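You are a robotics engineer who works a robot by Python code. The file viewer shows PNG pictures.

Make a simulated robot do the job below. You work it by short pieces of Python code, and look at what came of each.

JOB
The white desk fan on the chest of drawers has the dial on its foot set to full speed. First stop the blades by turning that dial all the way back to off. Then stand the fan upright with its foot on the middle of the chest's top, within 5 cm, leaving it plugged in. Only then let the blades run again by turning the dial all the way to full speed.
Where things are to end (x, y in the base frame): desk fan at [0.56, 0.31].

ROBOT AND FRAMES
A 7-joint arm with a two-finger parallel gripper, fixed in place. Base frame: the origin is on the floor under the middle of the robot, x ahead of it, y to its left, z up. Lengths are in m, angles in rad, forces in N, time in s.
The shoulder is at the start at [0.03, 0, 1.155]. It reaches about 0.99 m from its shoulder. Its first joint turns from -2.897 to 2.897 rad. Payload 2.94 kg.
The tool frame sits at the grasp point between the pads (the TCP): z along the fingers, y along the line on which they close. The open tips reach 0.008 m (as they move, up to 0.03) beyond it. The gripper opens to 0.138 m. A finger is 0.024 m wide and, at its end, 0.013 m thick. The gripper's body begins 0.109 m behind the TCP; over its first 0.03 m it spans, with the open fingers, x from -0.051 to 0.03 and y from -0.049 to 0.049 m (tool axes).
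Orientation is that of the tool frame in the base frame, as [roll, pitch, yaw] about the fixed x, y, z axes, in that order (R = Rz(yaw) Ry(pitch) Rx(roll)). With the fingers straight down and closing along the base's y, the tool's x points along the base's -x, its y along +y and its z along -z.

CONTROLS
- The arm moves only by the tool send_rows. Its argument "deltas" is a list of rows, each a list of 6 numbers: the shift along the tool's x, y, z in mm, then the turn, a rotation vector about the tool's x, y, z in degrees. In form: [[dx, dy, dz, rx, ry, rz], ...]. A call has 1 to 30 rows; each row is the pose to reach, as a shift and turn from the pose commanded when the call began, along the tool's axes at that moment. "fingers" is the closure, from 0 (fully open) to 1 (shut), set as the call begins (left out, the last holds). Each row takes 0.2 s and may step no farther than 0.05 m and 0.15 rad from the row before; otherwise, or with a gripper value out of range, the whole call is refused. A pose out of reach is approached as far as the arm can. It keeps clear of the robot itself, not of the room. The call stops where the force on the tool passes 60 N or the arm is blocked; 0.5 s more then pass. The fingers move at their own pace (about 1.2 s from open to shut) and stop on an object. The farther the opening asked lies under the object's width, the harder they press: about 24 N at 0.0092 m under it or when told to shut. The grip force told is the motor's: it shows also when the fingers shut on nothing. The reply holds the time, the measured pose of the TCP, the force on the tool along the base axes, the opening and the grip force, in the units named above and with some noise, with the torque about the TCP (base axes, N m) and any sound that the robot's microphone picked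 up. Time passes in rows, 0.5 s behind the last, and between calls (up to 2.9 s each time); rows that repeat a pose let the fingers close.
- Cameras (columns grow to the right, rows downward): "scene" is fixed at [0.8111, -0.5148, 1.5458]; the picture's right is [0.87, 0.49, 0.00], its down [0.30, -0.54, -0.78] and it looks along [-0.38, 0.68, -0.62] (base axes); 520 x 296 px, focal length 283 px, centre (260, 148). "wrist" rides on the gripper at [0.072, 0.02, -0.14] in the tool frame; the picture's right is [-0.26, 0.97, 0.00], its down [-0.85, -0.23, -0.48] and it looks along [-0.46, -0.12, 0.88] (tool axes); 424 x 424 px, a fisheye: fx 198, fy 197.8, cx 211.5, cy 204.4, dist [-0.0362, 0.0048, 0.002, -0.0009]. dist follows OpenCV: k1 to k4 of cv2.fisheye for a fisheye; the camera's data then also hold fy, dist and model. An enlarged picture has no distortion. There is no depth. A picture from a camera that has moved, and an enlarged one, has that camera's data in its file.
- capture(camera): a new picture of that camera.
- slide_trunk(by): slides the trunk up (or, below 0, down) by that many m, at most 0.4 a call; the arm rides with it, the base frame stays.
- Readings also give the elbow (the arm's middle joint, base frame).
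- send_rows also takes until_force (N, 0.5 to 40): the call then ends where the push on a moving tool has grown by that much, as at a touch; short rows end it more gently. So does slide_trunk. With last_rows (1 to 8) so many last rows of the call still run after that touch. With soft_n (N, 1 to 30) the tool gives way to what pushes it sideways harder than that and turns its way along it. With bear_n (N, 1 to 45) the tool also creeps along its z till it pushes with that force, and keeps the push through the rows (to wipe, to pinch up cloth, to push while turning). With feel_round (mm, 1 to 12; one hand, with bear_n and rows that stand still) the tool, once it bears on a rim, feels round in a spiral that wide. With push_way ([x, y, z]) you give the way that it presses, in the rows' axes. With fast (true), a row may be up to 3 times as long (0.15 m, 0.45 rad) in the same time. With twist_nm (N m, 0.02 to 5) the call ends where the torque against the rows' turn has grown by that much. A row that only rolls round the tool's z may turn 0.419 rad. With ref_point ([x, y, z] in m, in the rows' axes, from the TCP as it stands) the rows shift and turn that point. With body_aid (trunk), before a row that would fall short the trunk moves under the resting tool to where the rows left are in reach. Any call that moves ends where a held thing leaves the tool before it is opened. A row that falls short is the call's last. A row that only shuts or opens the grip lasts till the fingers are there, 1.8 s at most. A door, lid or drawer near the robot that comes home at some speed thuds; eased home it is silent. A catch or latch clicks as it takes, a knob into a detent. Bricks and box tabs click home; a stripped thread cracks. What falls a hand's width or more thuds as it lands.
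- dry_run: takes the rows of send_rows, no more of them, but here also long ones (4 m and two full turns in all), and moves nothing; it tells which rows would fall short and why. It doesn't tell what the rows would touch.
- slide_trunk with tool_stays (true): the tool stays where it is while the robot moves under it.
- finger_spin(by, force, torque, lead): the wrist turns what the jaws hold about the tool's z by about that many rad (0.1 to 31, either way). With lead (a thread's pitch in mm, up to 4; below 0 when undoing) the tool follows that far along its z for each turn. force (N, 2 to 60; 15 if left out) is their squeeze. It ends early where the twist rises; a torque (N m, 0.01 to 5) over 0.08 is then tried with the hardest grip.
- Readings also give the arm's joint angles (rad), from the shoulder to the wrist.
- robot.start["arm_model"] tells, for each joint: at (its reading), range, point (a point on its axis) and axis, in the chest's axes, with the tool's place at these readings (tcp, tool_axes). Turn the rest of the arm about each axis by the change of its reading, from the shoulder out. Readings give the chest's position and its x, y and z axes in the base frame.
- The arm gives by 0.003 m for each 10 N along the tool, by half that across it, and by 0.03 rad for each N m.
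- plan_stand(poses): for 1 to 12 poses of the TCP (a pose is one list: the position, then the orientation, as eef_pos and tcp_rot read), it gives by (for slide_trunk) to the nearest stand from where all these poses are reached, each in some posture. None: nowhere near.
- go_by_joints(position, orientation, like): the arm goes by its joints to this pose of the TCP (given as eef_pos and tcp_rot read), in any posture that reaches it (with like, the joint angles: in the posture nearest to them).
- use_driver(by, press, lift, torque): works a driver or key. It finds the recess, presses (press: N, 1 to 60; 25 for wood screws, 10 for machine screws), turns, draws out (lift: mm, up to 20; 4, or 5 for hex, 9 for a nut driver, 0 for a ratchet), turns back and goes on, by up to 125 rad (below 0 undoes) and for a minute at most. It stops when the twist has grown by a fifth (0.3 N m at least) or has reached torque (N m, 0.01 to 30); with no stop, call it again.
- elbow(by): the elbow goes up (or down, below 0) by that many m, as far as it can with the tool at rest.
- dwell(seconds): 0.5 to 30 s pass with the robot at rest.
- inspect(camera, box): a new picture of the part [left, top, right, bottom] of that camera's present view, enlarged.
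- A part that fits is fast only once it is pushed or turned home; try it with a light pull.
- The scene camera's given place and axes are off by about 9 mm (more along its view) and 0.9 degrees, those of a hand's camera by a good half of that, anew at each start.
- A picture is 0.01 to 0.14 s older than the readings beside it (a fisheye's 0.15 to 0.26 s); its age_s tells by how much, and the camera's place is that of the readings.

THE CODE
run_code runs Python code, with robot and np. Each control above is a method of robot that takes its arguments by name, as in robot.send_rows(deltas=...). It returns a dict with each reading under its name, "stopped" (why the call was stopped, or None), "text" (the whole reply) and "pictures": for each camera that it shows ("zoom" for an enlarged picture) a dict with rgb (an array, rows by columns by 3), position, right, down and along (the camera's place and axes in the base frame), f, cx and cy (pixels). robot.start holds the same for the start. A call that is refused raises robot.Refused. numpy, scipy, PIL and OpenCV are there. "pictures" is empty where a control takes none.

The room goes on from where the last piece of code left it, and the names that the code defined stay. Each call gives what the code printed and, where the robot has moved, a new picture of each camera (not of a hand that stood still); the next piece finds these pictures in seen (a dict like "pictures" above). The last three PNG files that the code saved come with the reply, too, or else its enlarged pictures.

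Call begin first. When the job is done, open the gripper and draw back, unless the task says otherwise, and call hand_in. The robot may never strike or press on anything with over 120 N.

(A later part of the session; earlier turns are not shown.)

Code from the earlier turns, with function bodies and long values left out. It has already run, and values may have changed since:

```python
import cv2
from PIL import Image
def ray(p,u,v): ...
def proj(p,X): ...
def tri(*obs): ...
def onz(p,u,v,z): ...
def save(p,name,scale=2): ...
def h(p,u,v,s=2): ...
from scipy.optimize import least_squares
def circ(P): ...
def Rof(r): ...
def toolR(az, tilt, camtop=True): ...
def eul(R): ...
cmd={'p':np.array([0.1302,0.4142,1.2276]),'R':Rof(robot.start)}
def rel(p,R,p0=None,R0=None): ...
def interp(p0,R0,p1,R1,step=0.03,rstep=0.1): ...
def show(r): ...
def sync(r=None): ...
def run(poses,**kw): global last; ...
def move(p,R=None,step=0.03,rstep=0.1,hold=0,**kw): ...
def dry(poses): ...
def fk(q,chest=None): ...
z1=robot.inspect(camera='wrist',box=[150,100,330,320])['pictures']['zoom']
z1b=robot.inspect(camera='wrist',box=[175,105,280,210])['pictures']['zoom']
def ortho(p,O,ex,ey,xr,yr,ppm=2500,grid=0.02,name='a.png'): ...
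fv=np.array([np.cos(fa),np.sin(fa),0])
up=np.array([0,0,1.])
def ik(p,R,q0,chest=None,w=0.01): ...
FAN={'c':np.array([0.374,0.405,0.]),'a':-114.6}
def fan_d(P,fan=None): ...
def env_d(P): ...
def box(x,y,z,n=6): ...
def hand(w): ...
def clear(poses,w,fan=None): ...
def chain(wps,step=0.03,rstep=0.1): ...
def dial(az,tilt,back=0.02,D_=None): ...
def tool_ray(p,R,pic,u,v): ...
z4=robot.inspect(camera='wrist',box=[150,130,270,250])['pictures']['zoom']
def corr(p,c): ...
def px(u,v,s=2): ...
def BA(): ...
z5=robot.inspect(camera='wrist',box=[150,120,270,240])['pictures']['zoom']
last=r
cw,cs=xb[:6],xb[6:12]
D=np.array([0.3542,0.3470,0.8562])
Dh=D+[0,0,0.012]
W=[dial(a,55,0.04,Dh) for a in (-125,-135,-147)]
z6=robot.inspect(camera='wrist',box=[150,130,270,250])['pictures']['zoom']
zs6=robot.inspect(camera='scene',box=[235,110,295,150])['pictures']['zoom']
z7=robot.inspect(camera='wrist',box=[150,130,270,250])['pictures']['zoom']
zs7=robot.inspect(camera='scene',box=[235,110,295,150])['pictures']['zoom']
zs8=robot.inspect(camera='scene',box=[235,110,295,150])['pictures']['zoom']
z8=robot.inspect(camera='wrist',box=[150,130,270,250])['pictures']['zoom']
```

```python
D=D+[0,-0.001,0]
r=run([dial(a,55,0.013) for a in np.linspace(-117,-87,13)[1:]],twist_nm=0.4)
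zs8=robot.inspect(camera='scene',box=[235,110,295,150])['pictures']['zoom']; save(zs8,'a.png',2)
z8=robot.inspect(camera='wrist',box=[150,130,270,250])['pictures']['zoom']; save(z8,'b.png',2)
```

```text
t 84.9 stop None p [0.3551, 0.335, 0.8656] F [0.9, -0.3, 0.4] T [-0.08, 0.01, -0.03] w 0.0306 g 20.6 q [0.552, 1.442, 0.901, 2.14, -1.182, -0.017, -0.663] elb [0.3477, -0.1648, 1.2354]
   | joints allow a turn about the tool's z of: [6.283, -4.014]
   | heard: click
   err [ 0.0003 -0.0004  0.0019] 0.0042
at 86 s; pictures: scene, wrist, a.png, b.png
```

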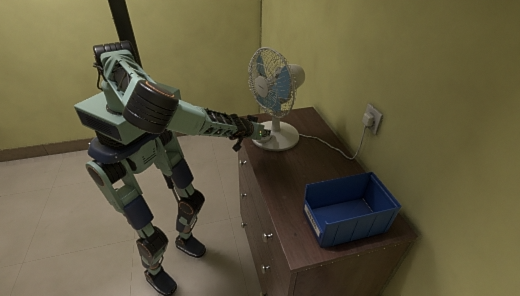

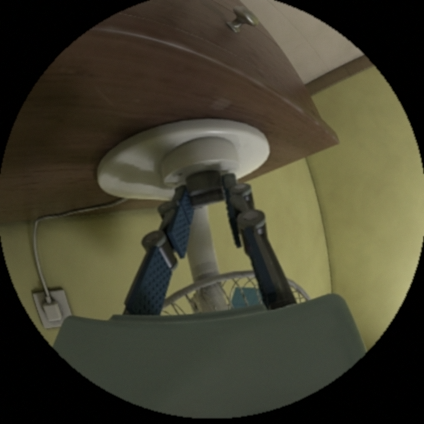

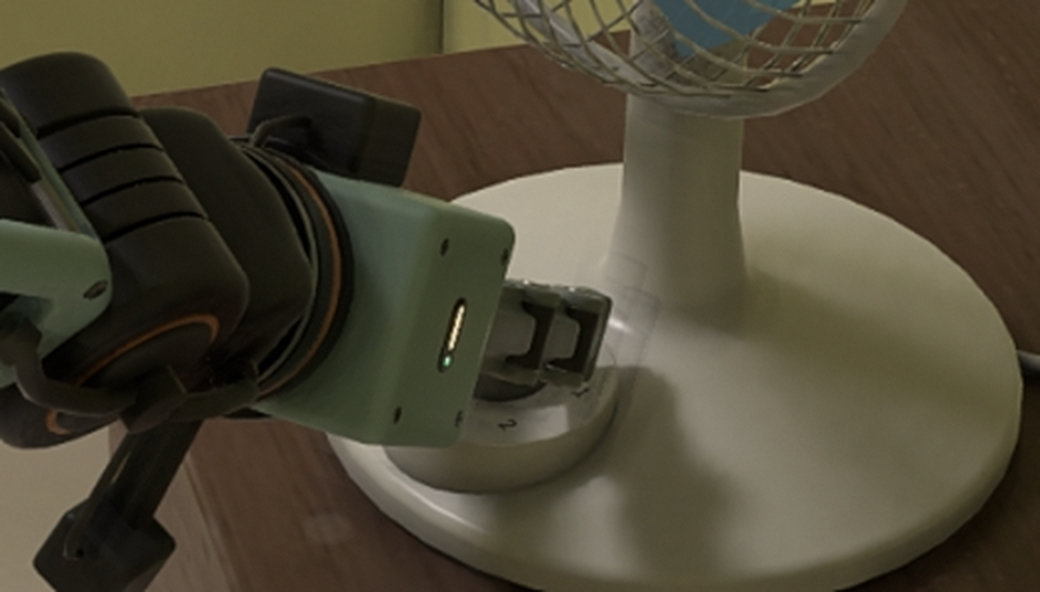

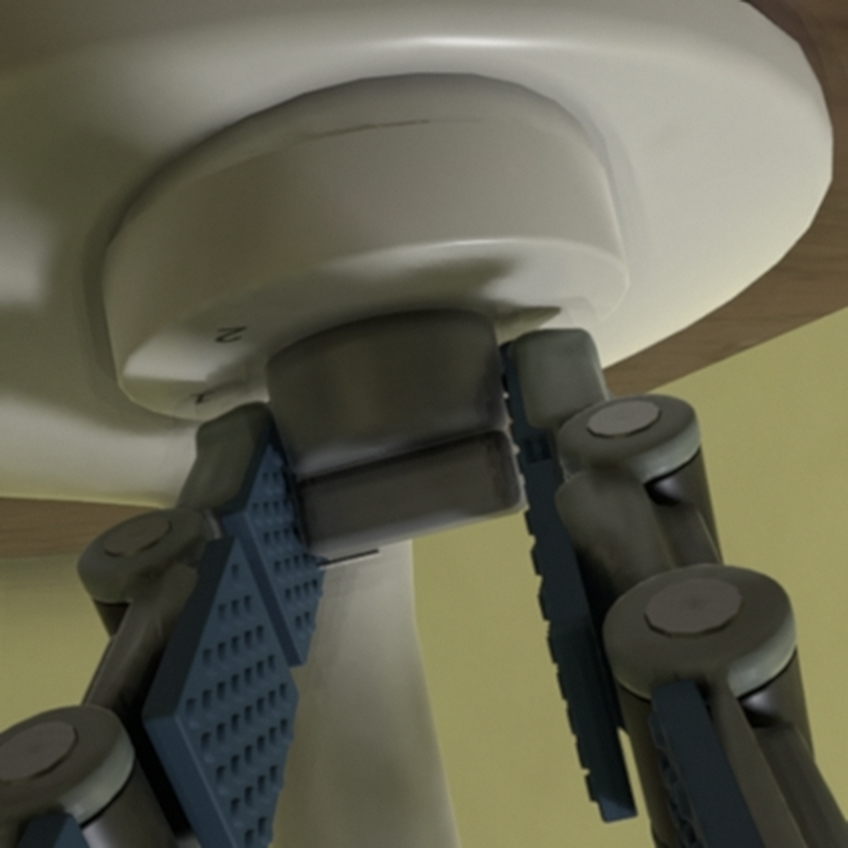

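```python
r=run([(cmd['p'],cmd['R'])]*3,fingers=0.65)
Dh=D+[0,0,0.012]
W=[dial(-87,55,0.04,Dh)]+[dial(a,55,0.04,Dh) for a in (-100,-115,-130,-147)]
dry(chain(W,0.015,0.06))
r=run(chain(W,0.015,0.06)+[W[-1]])
zs8=robot.inspect(camera='scene',box=[235,110,295,150])['pictures']['zoom']; save(zs8,'a.png',2)
z8=robot.inspect(camera='wrist',box=[150,130,270,250])['pictures']['zoom']; save(z8,'b.png',2)
```

```text
t 89.0 stop None p [0.3551, 0.3349, 0.8655] F [0.1, -0.8, 0.6] T [-0.01, 0.0, 0.0] w 0.0483 g 0.2 q [0.553, 1.443, 0.901, 2.14, -1.18, -0.021, -0.665] elb [0.3477, -0.1648, 1.2354]
   | mean force: [0.39, 0.09, -0.02]
   | joints allow a turn about the tool's z of: [6.283, -4.014]
   err [ 0.0003 -0.0005  0.0018] 0.0023
every row is in reach
t 94.5 stop None p [0.3259, 0.3286, 0.892] F [0.2, -0.3, -0.1] T [-0.03, 0.01, 0.02] w 0.0483 g 0.0 q [-0.113, 1.367, 0.81, 2.513, 0.271, -1.613, -0.77] elb [0.3783, 0.0664, 1.2599]
   | joints allow a turn about the tool's z of: [4.538, -3.84]
   err [-0.0008  0.0004  0.0009] 0.0054
at 96 s; pictures: scene, wrist, a.png, b.png
```

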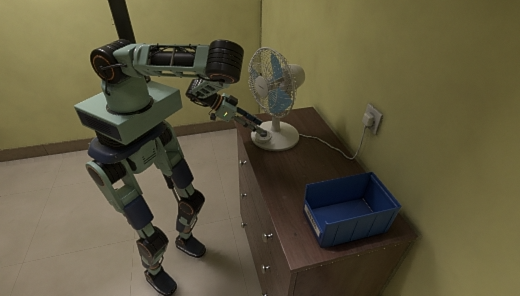

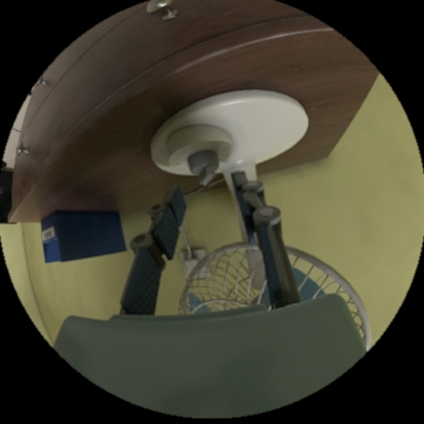

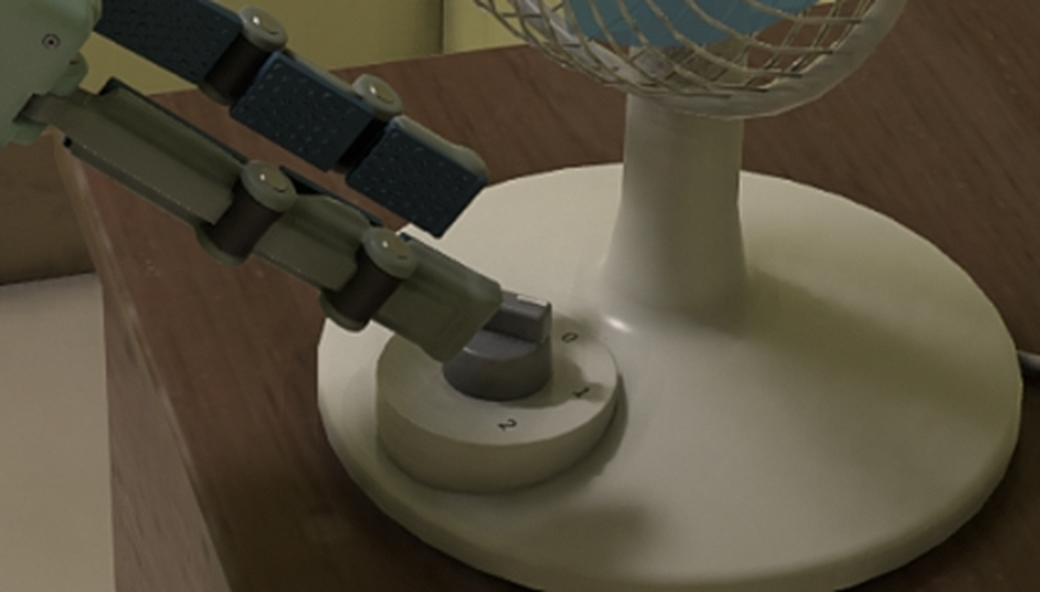

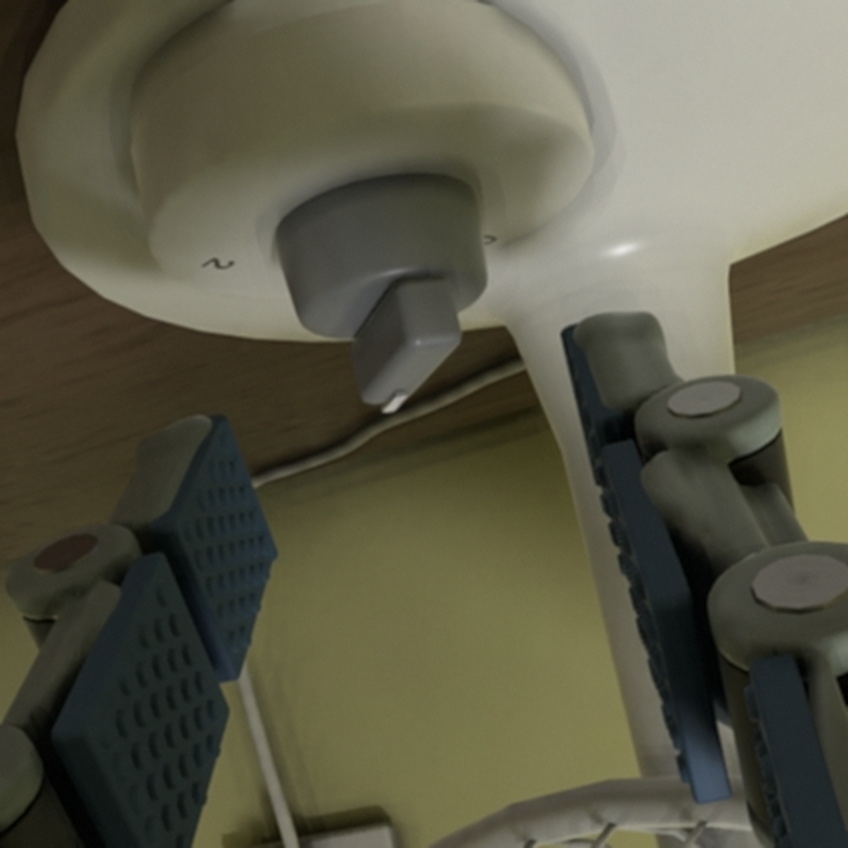

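```python
r=move(*dial(-147,55,0.013,D+[0,0,-0.0005]),step=0.004,hold=1,until_force=4)
assert not r['stopped']
r=run([(cmd['p'],cmd['R'])]*5,fingers=0.84)
assert 0.027<r['gripper_width']<0.034
r=run([dial(a,55,0.013,D+[0,0,-0.0005]) for a in np.linspace(-147,-92,23)[1:]],twist_nm=0.3)
zs8=robot.inspect(camera='scene',box=[235,110,295,150])['pictures']['zoom']; save(zs8,'a.png',2)
z8=robot.inspect(camera='wrist',box=[150,130,270,250])['pictures']['zoom']; save(z8,'b.png',2)
```

```text
t 100.0 stop None p [0.3423, 0.3391, 0.8638] F [0.3, -0.7, -0.7] T [0.01, 0.03, -0.02] w 0.0483 g 0.1 q [-0.12, 1.396, 0.771, 2.424, 0.23, -1.55, -0.775] elb [0.3803, 0.0675, 1.2433]
   | joints allow a turn about the tool's z of: [4.538, -4.014]
   err [-0.003  -0.0011  0.0006] 0.0051
t 101.8 stop None p [0.3419, 0.3394, 0.8638] F [-0.8, 1.8, -0.1] T [0.02, 0.05, 0.01] w 0.0314 g 19.4 q [-0.12, 1.396, 0.771, 2.424, 0.229, -1.55, -0.775] elb [0.3803, 0.0675, 1.2433]
   | mean force: [-0.7, 0.86, -0.02]
   | joints allow a turn about the tool's z of: [4.538, -3.84]
   err [-0.0034 -0.0008  0.0006] 0.0065
t 106.6 stop None p [0.3537, 0.3341, 0.8637] F [1.4, -2.5, 0.4] T [-0.05, 0.09, -0.05] w 0.0314 g 19.0 q [0.37, 1.248, 0.709, 2.199, -1.1, -0.326, -0.548] elb [0.3645, -0.1058, 1.2958]
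   | joints allow a turn about the tool's z of: [6.283, -3.665]
   err [-0.0001 -0.0013  0.0005] 0.0055
at 108 s; pictures: scene, wrist, a.png, b.png
```

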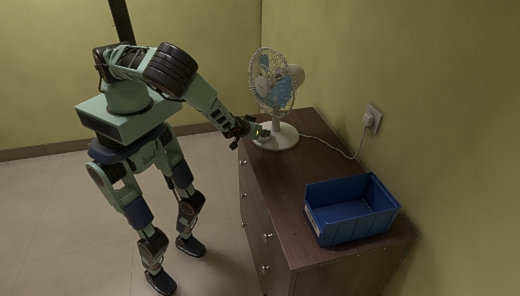

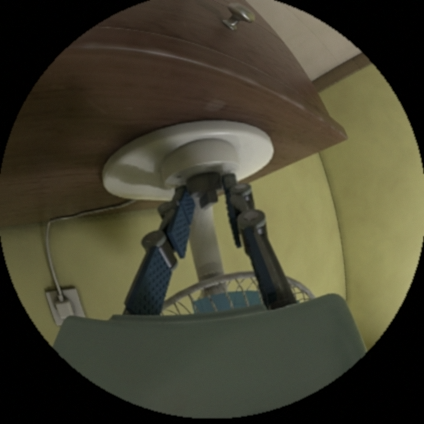

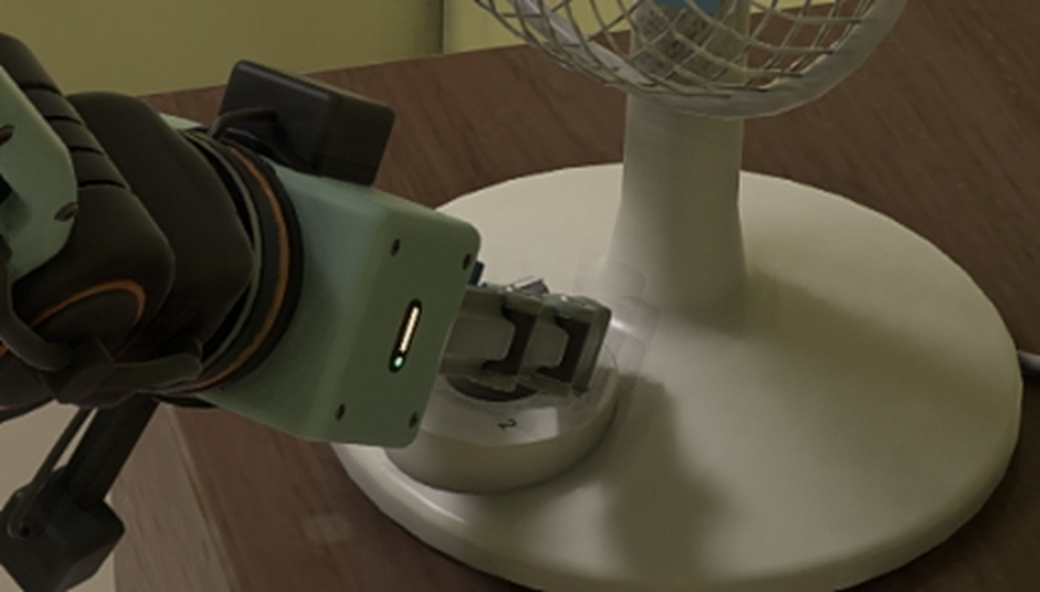

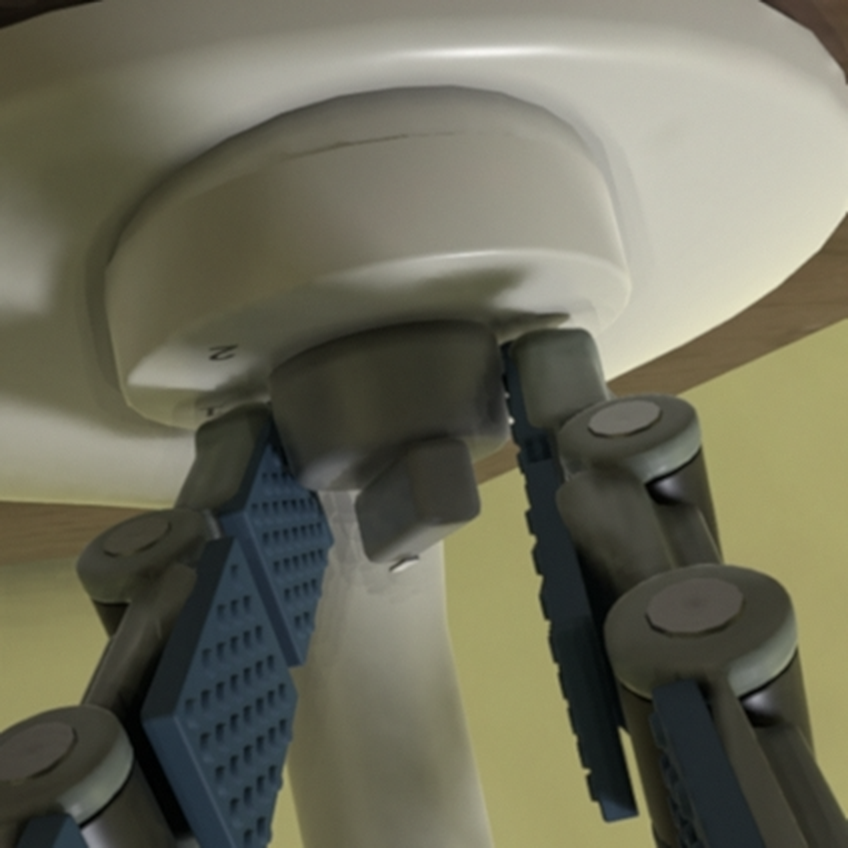

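```python
r=run([dial(a,55,0.013,D+[0,0,-0.0005]) for a in np.linspace(-92,-82,11)[1:]],twist_nm=0.15)
def azof(r):
    z=Rof(r)[:,2]; return np.degrees(np.arctan2(-z[1],-z[0]))
print(azof(r))
zs8=robot.inspect(camera='scene',box=[235,110,295,150])['pictures']['zoom']; save(zs8,'a.png',2)
z8=robot.inspect(camera='wrist',box=[150,130,270,250])['pictures']['zoom']; save(z8,'b.png',2)
```

```text
t 111.8 stop stopped in row 8: the torque grew by the amount asked; the commanded pose is now the measured one p [0.3547, 0.3352, 0.8639] F [0.8, -1.6, -0.6] T [-0.06, -0.06, 0.0] w 0.0308 g 19.6 q [0.654, 1.55, 1.038, 2.147, -1.415, 0.182, -0.494] elb [0.3362, -0.195, 1.1854]
   | joints allow a turn about the tool's z of: [6.109, -2.443]
   | heard: click
   | stopped in row 8: the torque grew by the amount asked; the commanded pose is now the measured one
   err [-0.001  -0.0003  0.0007] 0.0626
   (synced)
-85.54556231320291
at 112 s; pictures: scene, wrist, a.png, b.png
```

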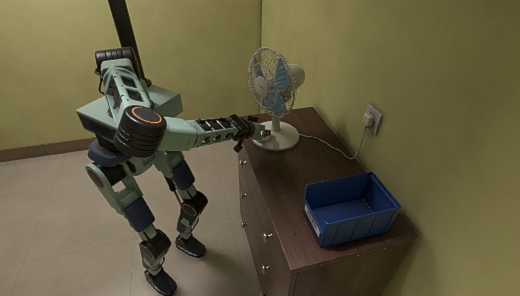

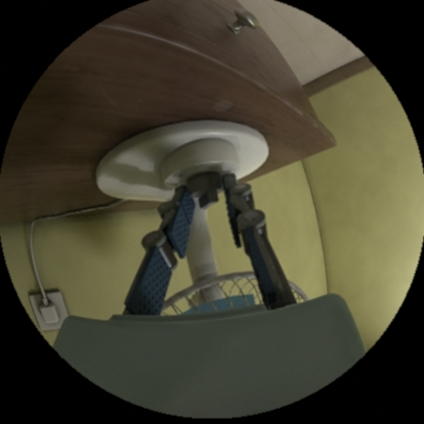

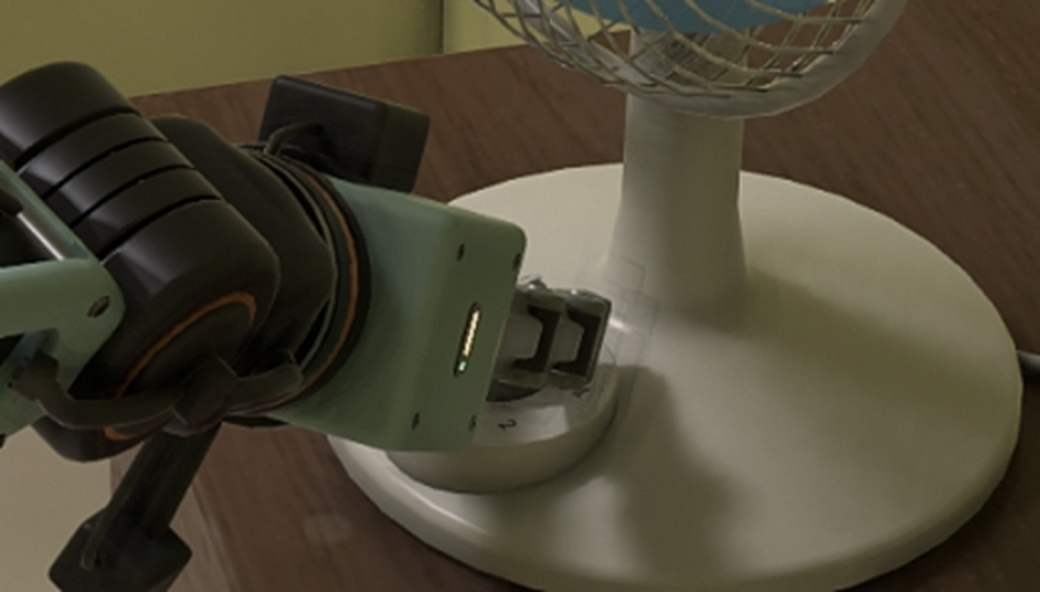

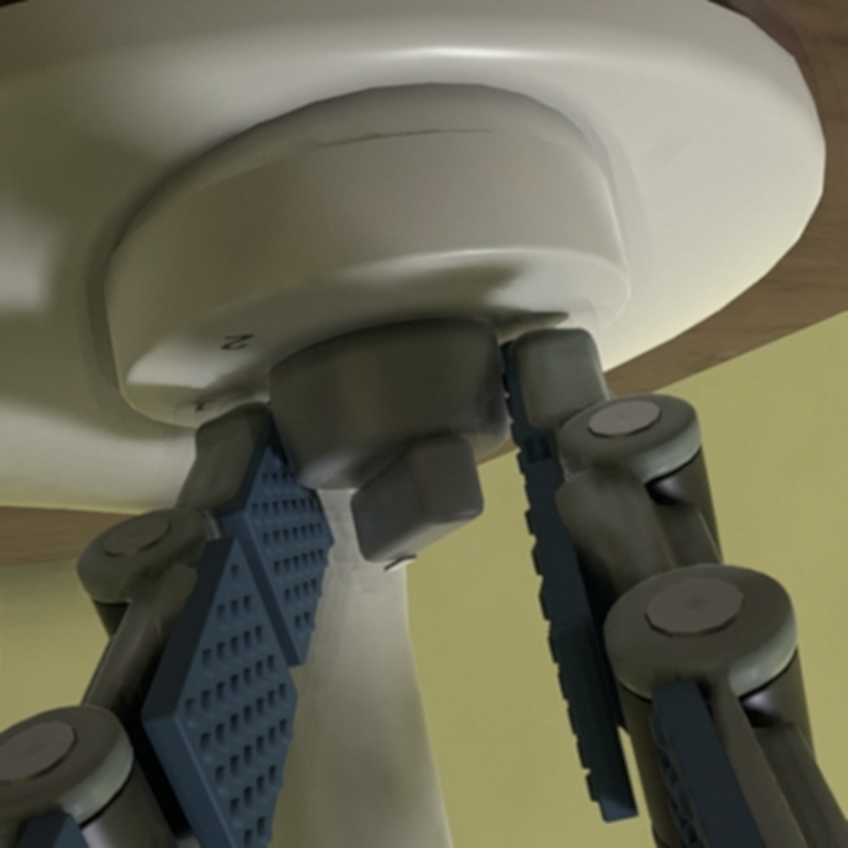

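```python
r=run([(cmd['p'],cmd['R'])]*3,fingers=0.65)
W=[dial(-87,55,0.05,Dh),dial(-100,55,0.06,Dh),dial(-115,55,0.06,Dh)]
dry(chain(W,0.015,0.06))
r=run(chain(W,0.015,0.06)+[W[-1]])
print(r['chest position'],r['trunk travel left (down, up)'])
zs8=robot.inspect(camera='scene',box=[235,110,295,150])['pictures']['zoom']; save(zs8,'a.png',2)
z9=robot.inspect(camera='wrist',box=[150,120,270,240])['pictures']['zoom']; save(z9,'b.png',2)
def blades(n=3,dt=1.5,name='c.png'):
    ims=[]
    for i in range(n):
        rr=robot.inspect(camera='scene',box=[235,42,315,122]); ims.append(rr['pictures']['zoom']['rgb'][:,130:400])
        if i<n-1: print(robot.dwell(seconds=dt)['t'])
    im=np.hstack(ims); Image.fromarray(im).resize((int(im.shape[1]*1.5),int(im.shape[0]*1.5))).save(name)
    print([round(float(np.abs(cv2.GaussianBlur(ims[i].astype(float),(0,0),2)-cv2.GaussianBlur(ims[i+1].astype(float),(0,0),2)).max()),1) for i in range(n-1)])
blades(4,2)
```

```text
t 112.7 stop None p [0.3548, 0.3353, 0.8639] F [0.4, 0.4, 0.4] T [-0.02, 0.04, -0.01] w 0.0485 g 0.1 q [0.656, 1.55, 1.038, 2.147, -1.414, 0.182, -0.496] elb [0.3362, -0.195, 1.1854]
   | mean force: [0.02, -0.17, -0.14]
   | joints allow a turn about the tool's z of: [6.109, -2.443]
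   err [0.0001 0.0001 0.    ] 0.0
every row is in reach
t 115.8 stop None p [0.3344, 0.3024, 0.9022] F [0.2, -0.1, -0.2] T [0.02, -0.01, -0.02] w 0.0485 g 0.0 q [0.194, 1.007, 0.578, 2.56, -0.456, -0.895, -0.73] elb [0.3442, -0.0418, 1.3594]
   | joints allow a turn about the tool's z of: [0.0, 0.0]
   err [ 0.001   0.0009 -0.0004] 0.0029
[-0.0004, -0.0001, 1.1929] [-0.413, 0.041]
117.8
119.8
121.8
[6.1, 1.7, 1.2]
at 122 s; pictures: scene, wrist, a.png, b.png, c.png
```

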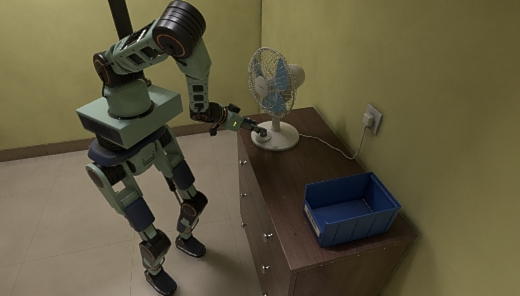

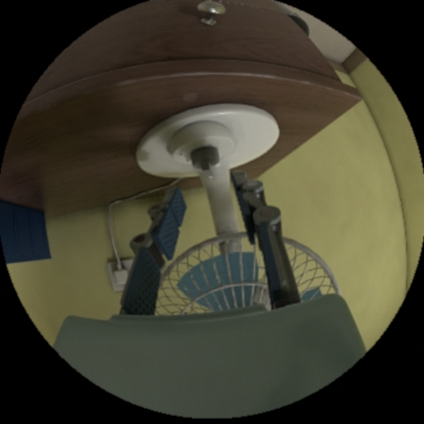

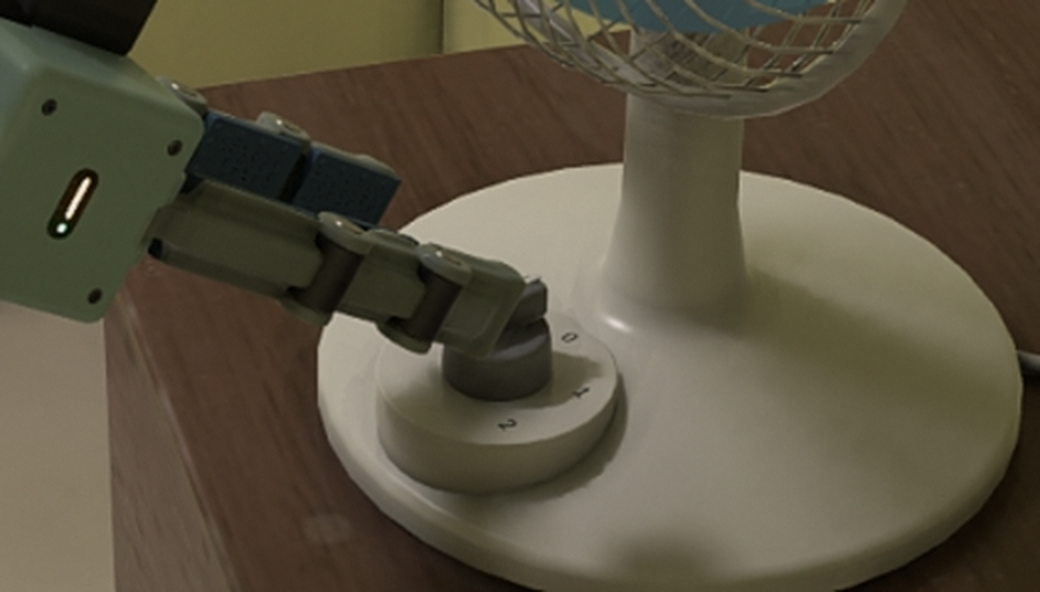

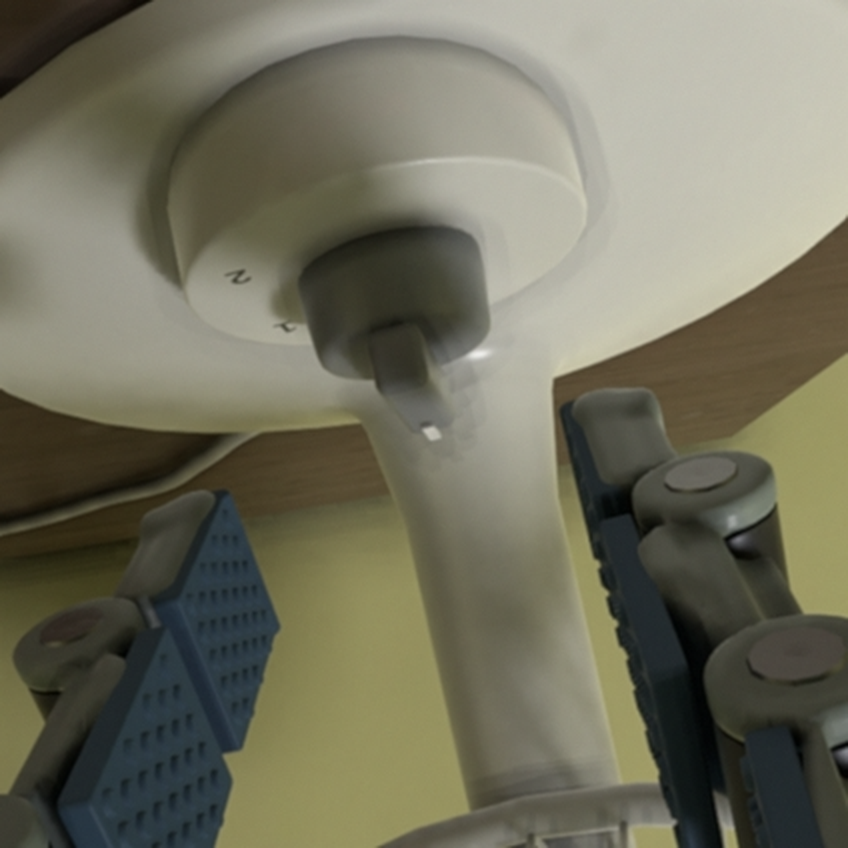

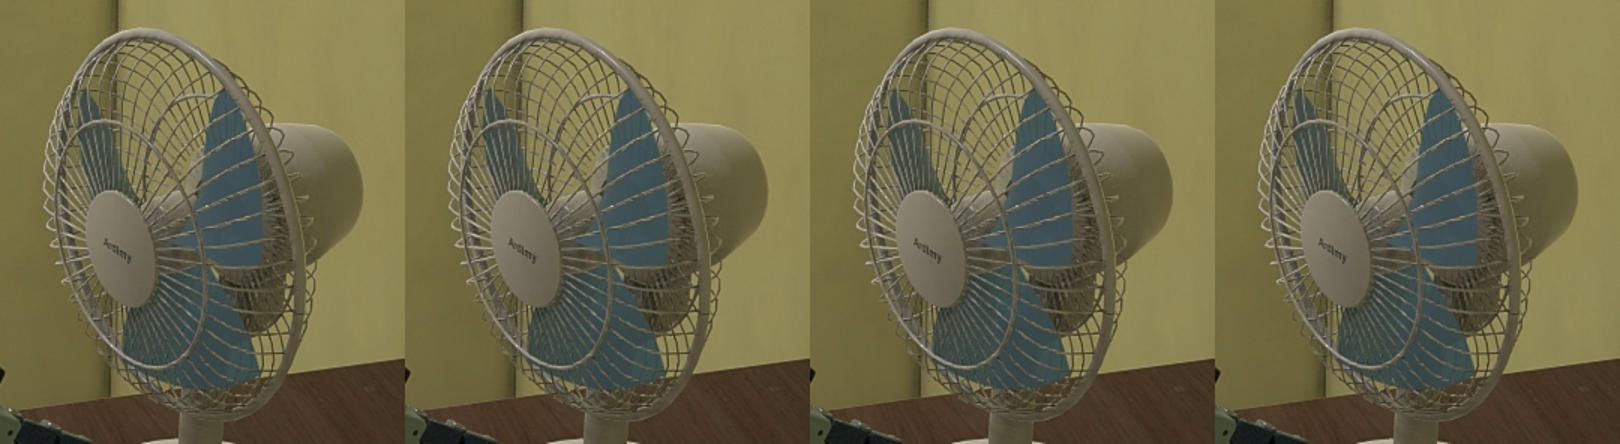

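```python
edges=[(z1b,400,600,1),(z1b,506,600,1),(z4,266,560,1),(z4,400,560,1),(z5,425,680,1),(z5,575,680,1),(z9,444,680,1),(z9,590,680,1)]
def fs(x):
    res=[]
    for p,u,v,_ in edges:
        o,d=ray(corr(p,cw),*px(u,v)); d2=d[:2]/np.linalg.norm(d[:2]); e=x[:2]-o[:2]
        res.append(abs(e[0]*d2[1]-e[1]*d2[0])-x[2])
    return res
s=least_squares(fs,[0.38,0.405,0.017]); print(s.x,s.fun)
ST=np.array([s.x[0],s.x[1],0])
ortho(corr(z1,cw),ST,fv,up,(-0.13,0.13),(0.78,1.04),ppm=3500,grid=0.01,name='a.png')
def stemgrip(az,tilt,z,back=0.0,c=None):
    R=toolR(az,tilt,False); c=ST if c is None else c
    return (np.array([c[0],c[1],z])-(0.011+back)*R[:,2],R)
for az in (140,155,170,185,245):
    for tilt,z in ((70,0.88),(76,0.885),(80,0.89)):
        print(az,tilt,z,end=' '); clear([stemgrip(az,tilt,z,b) for b in (0,0.02,0.04,0.06)],0.056)
```

```text
[0.3808 0.4068 0.0156] [ 0.0005  0.0011 -0.001   0.0006 -0.0004 -0.0001  0.0005 -0.0013]
140 70 0.88 {'cage': 0.019, 'motor': 0.08, 'stem': 0.009, 'foot': 0.037, 'ped': 0.022, 'knob': 0.007, 'top': 0.035, 'bin': 0.38, 'wall': 0.213}
140 76 0.885 {'cage': 0.027, 'motor': 0.09, 'stem': 0.009, 'foot': 0.044, 'ped': 0.029, 'knob': 0.007, 'top': 0.024, 'bin': 0.381, 'wall': 0.213}
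140 80 0.89 {'cage': 0.024, 'motor': 0.096, 'stem': 0.009, 'foot': 0.045, 'ped': 0.035, 'knob': 0.01, 'top': 0.018, 'bin': 0.381, 'wall': 0.213}
155 70 0.88 {'cage': 0.004, 'motor': 0.086, 'stem': 0.009, 'foot': 0.037, 'ped': 0.022, 'knob': 0.01, 'top': 0.035, 'bin': 0.371, 'wall': 0.215}
155 76 0.885 {'cage': 0.014, 'motor': 0.097, 'stem': 0.009, 'foot': 0.044, 'ped': 0.029, 'knob': 0.011, 'top': 0.024, 'bin': 0.372, 'wall': 0.215}
155 80 0.89 {'cage': 0.019, 'motor': 0.102, 'stem': 0.009, 'foot': 0.045, 'ped': 0.035, 'knob': 0.014, 'top': 0.018, 'bin': 0.372, 'wall': 0.216}
170 70 0.88 {'cage': -0.005, 'motor': 0.089, 'stem': 0.008, 'foot': 0.037, 'ped': 0.023, 'knob': 0.008, 'top': 0.035, 'bin': 0.364, 'wall': 0.215}
170 76 0.885 {'cage': 0.005, 'motor': 0.1, 'stem': 0.008, 'foot': 0.044, 'ped': 0.029, 'knob': 0.01, 'top': 0.024, 'bin': 0.365, 'wall': 0.215}
170 80 0.89 {'cage': 0.011, 'motor': 0.105, 'stem': 0.008, 'foot': 0.044, 'ped': 0.035, 'knob': 0.014, 'top': 0.018, 'bin': 0.365, 'wall': 0.216}
185 70 0.88 {'cage': -0.008, 'motor': 0.094, 'stem': 0.008, 'foot': 0.037, 'ped': 0.026, 'knob': 0.008, 'top': 0.035, 'bin': 0.36, 'wall': 0.218}
185 76 0.885 {'cage': 0.003, 'motor': 0.105, 'stem': 0.008, 'foot': 0.044, 'ped': 0.032, 'knob': 0.01, 'top': 0.024, 'bin': 0.361, 'wall': 0.219}
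185 80 0.89 {'cage': 0.008, 'motor': 0.11, 'stem': 0.008, 'foot': 0.044, 'ped': 0.038, 'knob': 0.014, 'top': 0.018, 'bin': 0.361, 'wall': 0.219}
245 70 0.88 {'cage': 0.012, 'motor': 0.117, 'stem': 0.009, 'foot': 0.037, 'ped': 0.039, 'knob': 0.024, 'top': 0.035, 'bin': 0.314, 'wall': 0.227}
245 76 0.885 {'cage': 0.02, 'motor': 0.117, 'stem': 0.009, 'foot': 0.044, 'ped': 0.041, 'knob': 0.023, 'top': 0.024, 'bin': 0.314, 'wall': 0.227}
245 80 0.89 {'cage': 0.019, 'motor': 0.114, 'stem': 0.009, 'foot': 0.043, 'ped': 0.044, 'knob': 0.023, 'top': 0.018, 'bin': 0.314, 'wall': 0.228}
at 122 s; pictures: a.png
```

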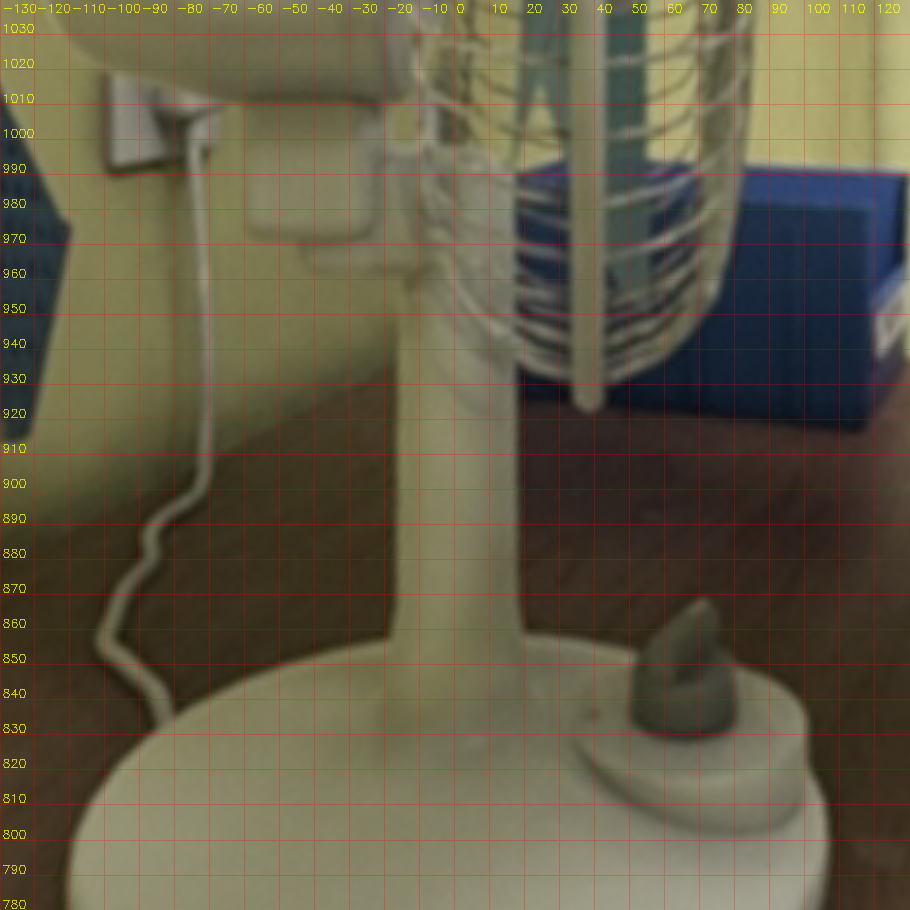

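```python
AZ=-114.6
FAN['c']=ST.copy()
W=[stemgrip(AZ,76,0.883,0.09),stemgrip(AZ,76,0.883,0.0)]
clear(chain(W,0.005,0.03),0.06)
TG=np.array([0.56,0.31,0])
W2=[stemgrip(AZ,76,0.895),stemgrip(AZ,76,0.895,c=TG),stemgrip(AZ,76,0.883,c=TG),stemgrip(AZ,76,0.883,0.1,c=TG)]
dry(chain(W+W2,0.04,0.14))
clear([W2[2]],0.06,{'c':TG,'a':AZ})
Dn=TG+(D-ST)
for a in (-147,-115,-85): clear([dial(a,55,0.013,Dn),dial(a,55,0.05,Dn)],0.047,{'c':TG,'a':AZ})
```

```text
{'cage': 0.023, 'motor': 0.12, 'stem': 0.012, 'foot': 0.042, 'ped': 0.038, 'knob': 0.022, 'top': 0.022, 'bin': 0.31, 'wall': 0.226}
every row is in reach
{'cage': 0.023, 'motor': 0.12, 'stem': 0.012, 'foot': 0.042, 'ped': 0.039, 'knob': 0.022, 'top': 0.022, 'bin': 0.11, 'wall': 0.168}
{'cage': 0.035, 'motor': 0.142, 'stem': 0.017, 'foot': 0.012, 'ped': 0.0, 'knob': 0.006, 'top': 0.035, 'bin': 0.144, 'wall': 0.237}
{'cage': 0.055, 'motor': 0.158, 'stem': 0.032, 'foot': 0.012, 'ped': 0.0, 'knob': 0.007, 'top': 0.035, 'bin': 0.109, 'wall': 0.233}
{'cage': 0.038, 'motor': 0.145, 'stem': 0.019, 'foot': 0.012, 'ped': 0.0, 'knob': 0.008, 'top': 0.035, 'bin': 0.036, 'wall': 0.223}
at 122 s; pictures: scene, wrist
```

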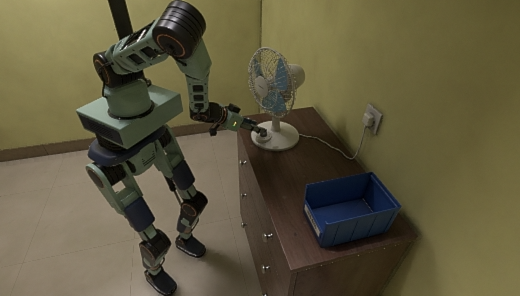

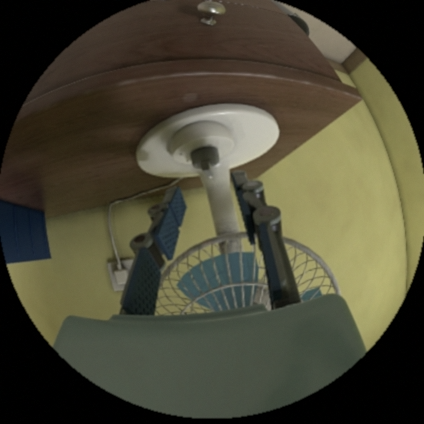

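```python
r=move(*stemgrip(AZ,76,0.883,0.09),step=0.01,rstep=0.05,hold=1,fingers=0.58)
assert not r['stopped']
r=move(*stemgrip(AZ,76,0.883,0.035),step=0.005,hold=1,until_force=4)
zs8=robot.inspect(camera='scene',box=[220,95,310,155])['pictures']['zoom']; save(zs8,'a.png',2)
z10=robot.inspect(camera='wrist',box=[140,110,290,260])['pictures']['zoom']; save(z10,'b.png',2)
```

```text
t 123.7 stop None p [0.3399, 0.3178, 0.9079] F [0.2, -1.1, 0.5] T [0.01, 0.05, -0.01] w 0.0573 g 0.0 q [0.295, 1.342, 0.482, 2.443, -0.908, -1.18, -0.782] elb [0.3772, -0.0918, 1.2432]
   | joints allow a turn about the tool's z of: [5.061, -3.142]
   err [-0.0001  0.0002  0.0005] 0.0014
t 126.5 stop None p [0.3621, 0.366, 0.8933] F [0.3, 0.5, -0.1] T [0.02, 0.01, -0.01] w 0.0573 g 0.2 q [0.197, 1.382, 0.564, 2.321, -0.798, -1.136, -0.766] elb [0.3839, -0.0534, 1.2308]
   | joints allow a turn about the tool's z of: [4.887, -4.363]
   err [-0.0001 -0.0002 -0.0008] 0.0025
at 127 s; pictures: scene, wrist, a.png, b.png
```

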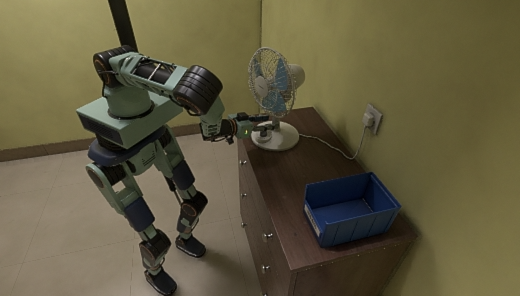

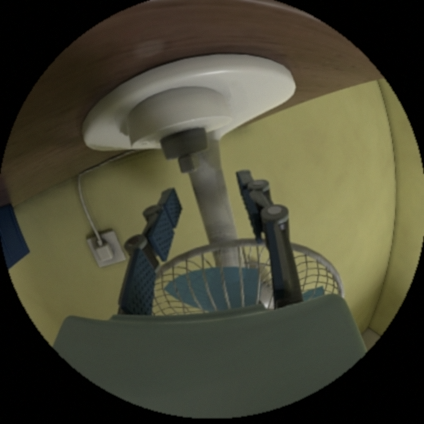

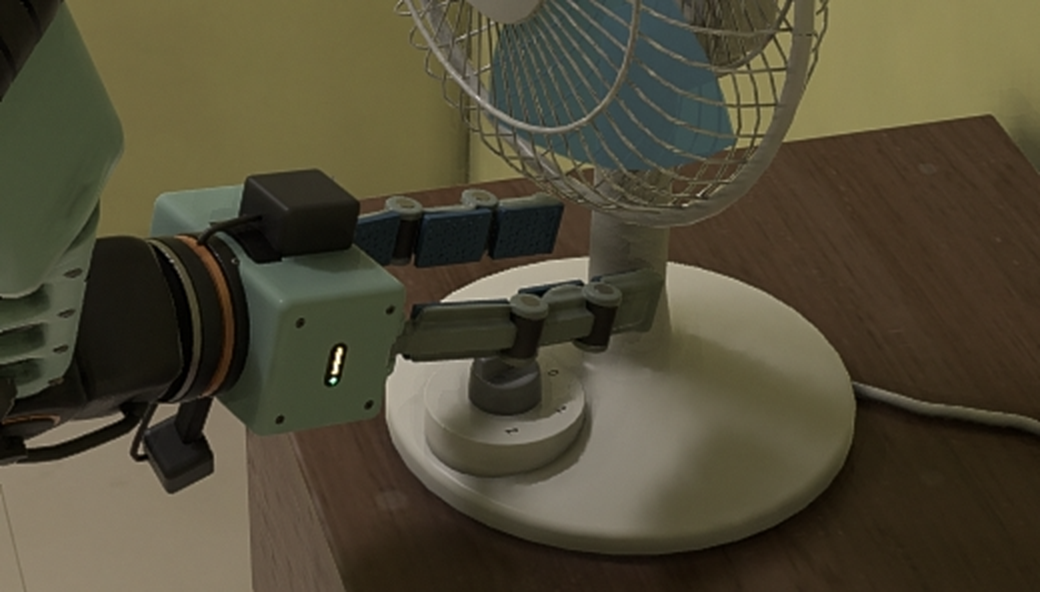

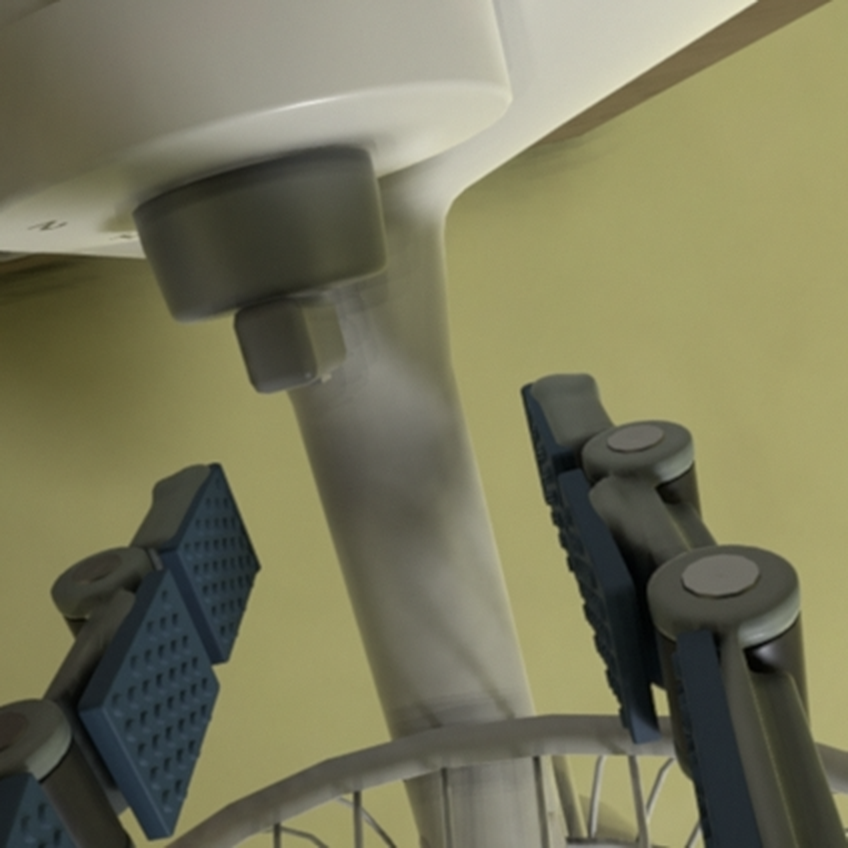

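```python
r=move(*stemgrip(AZ,76,0.884,0.0),step=0.004,hold=1,until_force=4)
assert not r['stopped']
zb=robot.inspect(camera='wrist',box=[140,110,290,260])['pictures']['zoom']; save(zb,'c.png',1.5)
r=run([(cmd['p'],cmd['R'])]*7,fingers=1.0)
zs8=robot.inspect(camera='scene',box=[220,95,310,155])['pictures']['zoom']; save(zs8,'a.png',2)
z11=robot.inspect(camera='wrist',box=[140,110,290,260])['pictures']['zoom']; save(z11,'b.png',2)
Wg=robot.capture(camera='wrist')['pictures']['wrist']; Pg=(np.array(last['eef_pos']),Rof(last))
```

```text
t 128.7 stop None p [0.3778, 0.396, 0.8864] F [-0.7, -0.8, 0.6] T [-0.01, -0.01, -0.01] w 0.0573 g 0.0 q [0.134, 1.408, 0.602, 2.236, -0.742, -1.105, -0.754] elb [0.3908, -0.0282, 1.2271]
   | joints allow a turn about the tool's z of: [4.712, -4.363]
   err [ 0.0015 -0.001  -0.0003] 0.0025
t 130.7 stop None p [0.3776, 0.3962, 0.8864] F [-0.4, -0.8, 0.1] T [-0.16, -0.15, -0.13] w 0.033 g 24.2 q [0.134, 1.408, 0.602, 2.236, -0.742, -1.103, -0.754] elb [0.3908, -0.0282, 1.2271]
   | mean force: [-0.22, 0.07, -0.08]
   | joints allow a turn about the tool's z of: [4.712, -4.363]
   err [ 0.0013 -0.0008 -0.0003] 0.0025
at 131 s; pictures: scene, wrist, c.png, a.png, b.png
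```

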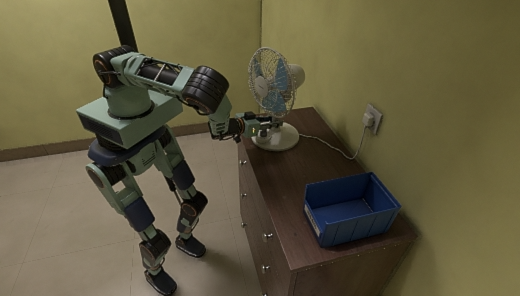

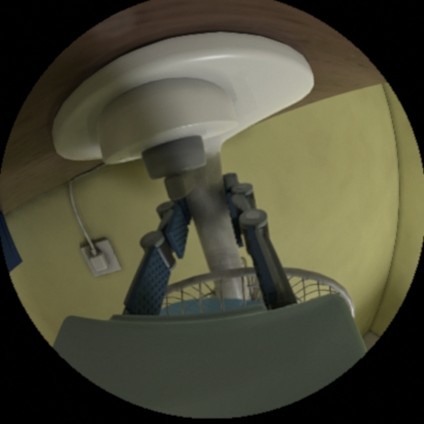

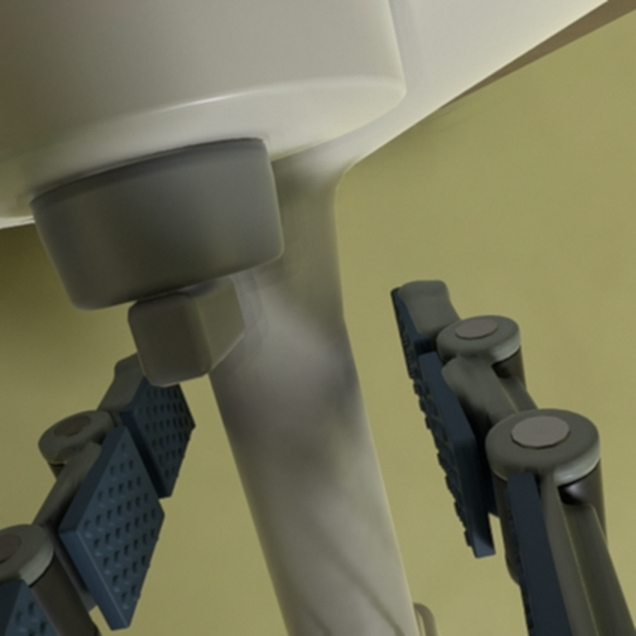

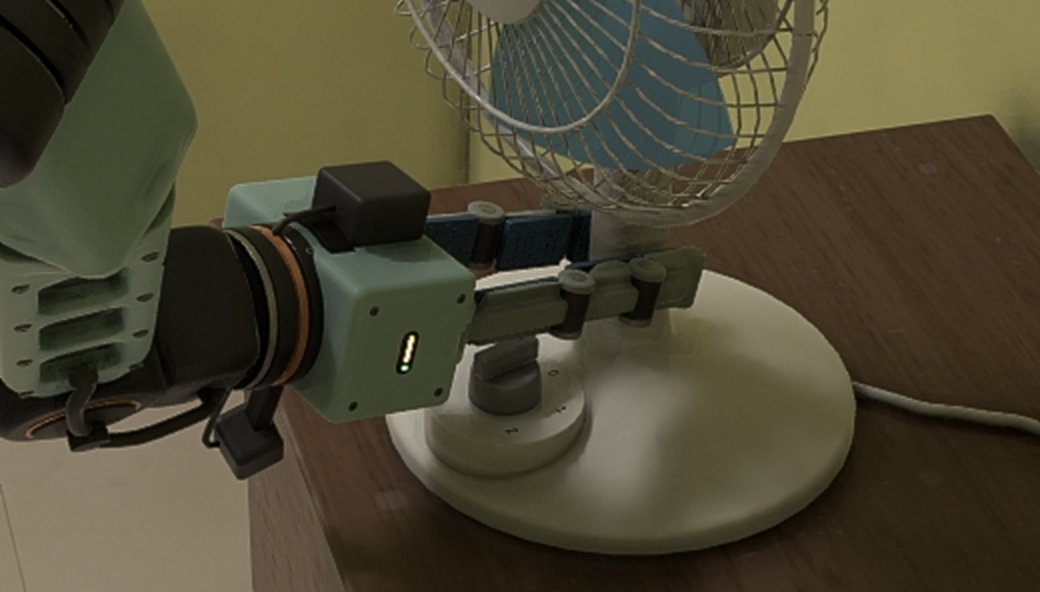

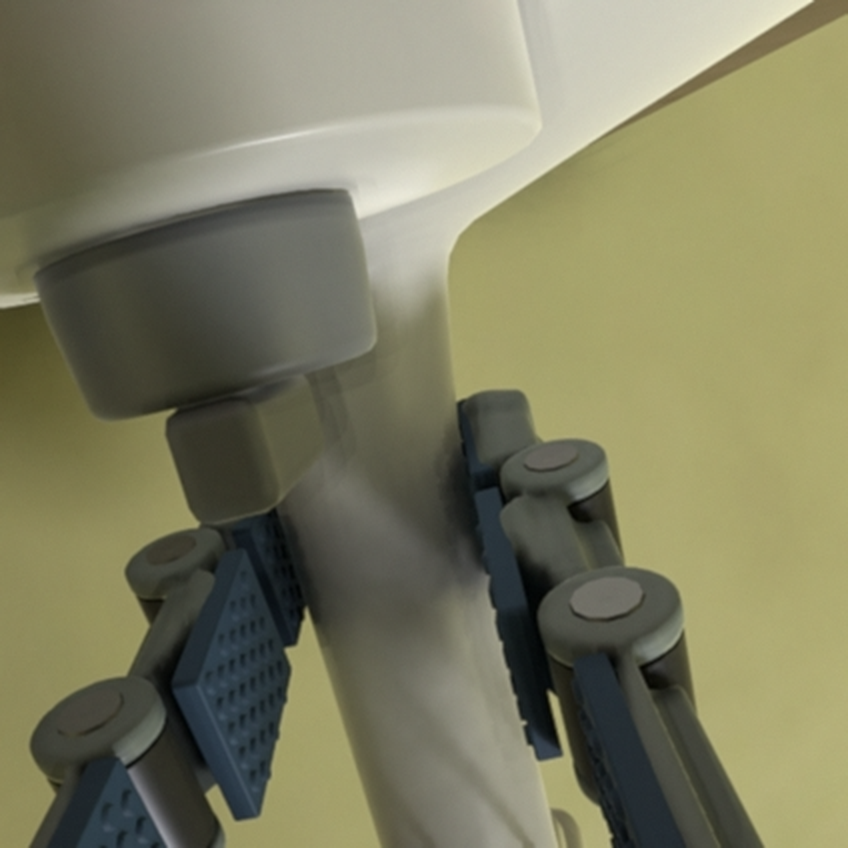

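```python
r=move(*stemgrip(AZ,76,0.892),step=0.002,hold=4)
zs8=robot.inspect(camera='scene',box=[220,45,330,155])['pictures']['zoom']; save(zs8,'a.png',2)
z12=robot.inspect(camera='wrist',box=[140,110,290,260])['pictures']['zoom']; save(z12,'b.png',2)
print(last['tcp_rot'],eul(cmd['R']))
```

```text
t 132.6 stop None p [0.3771, 0.3971, 0.8905] F [-0.1, 0.1, -17.2] T [-0.15, 0.07, 0.01] w 0.033 g 23.8 q [0.136, 1.388, 0.611, 2.25, -0.724, -1.096, -0.754] elb [0.3865, -0.028, 1.2313]
   | mean force: [0.01, 0.17, -17.91]
   | joints allow a turn about the tool's z of: [4.887, -4.363]
   err [ 0.0008  0.0001 -0.0042] 0.01
[3.134, 1.317, -2.01] [np.float64(3.1415926535897927), np.float64(1.3264502315156905), np.float64(-2.000147322785502)]
at 133 s; pictures: scene, wrist, a.png, b.png
```

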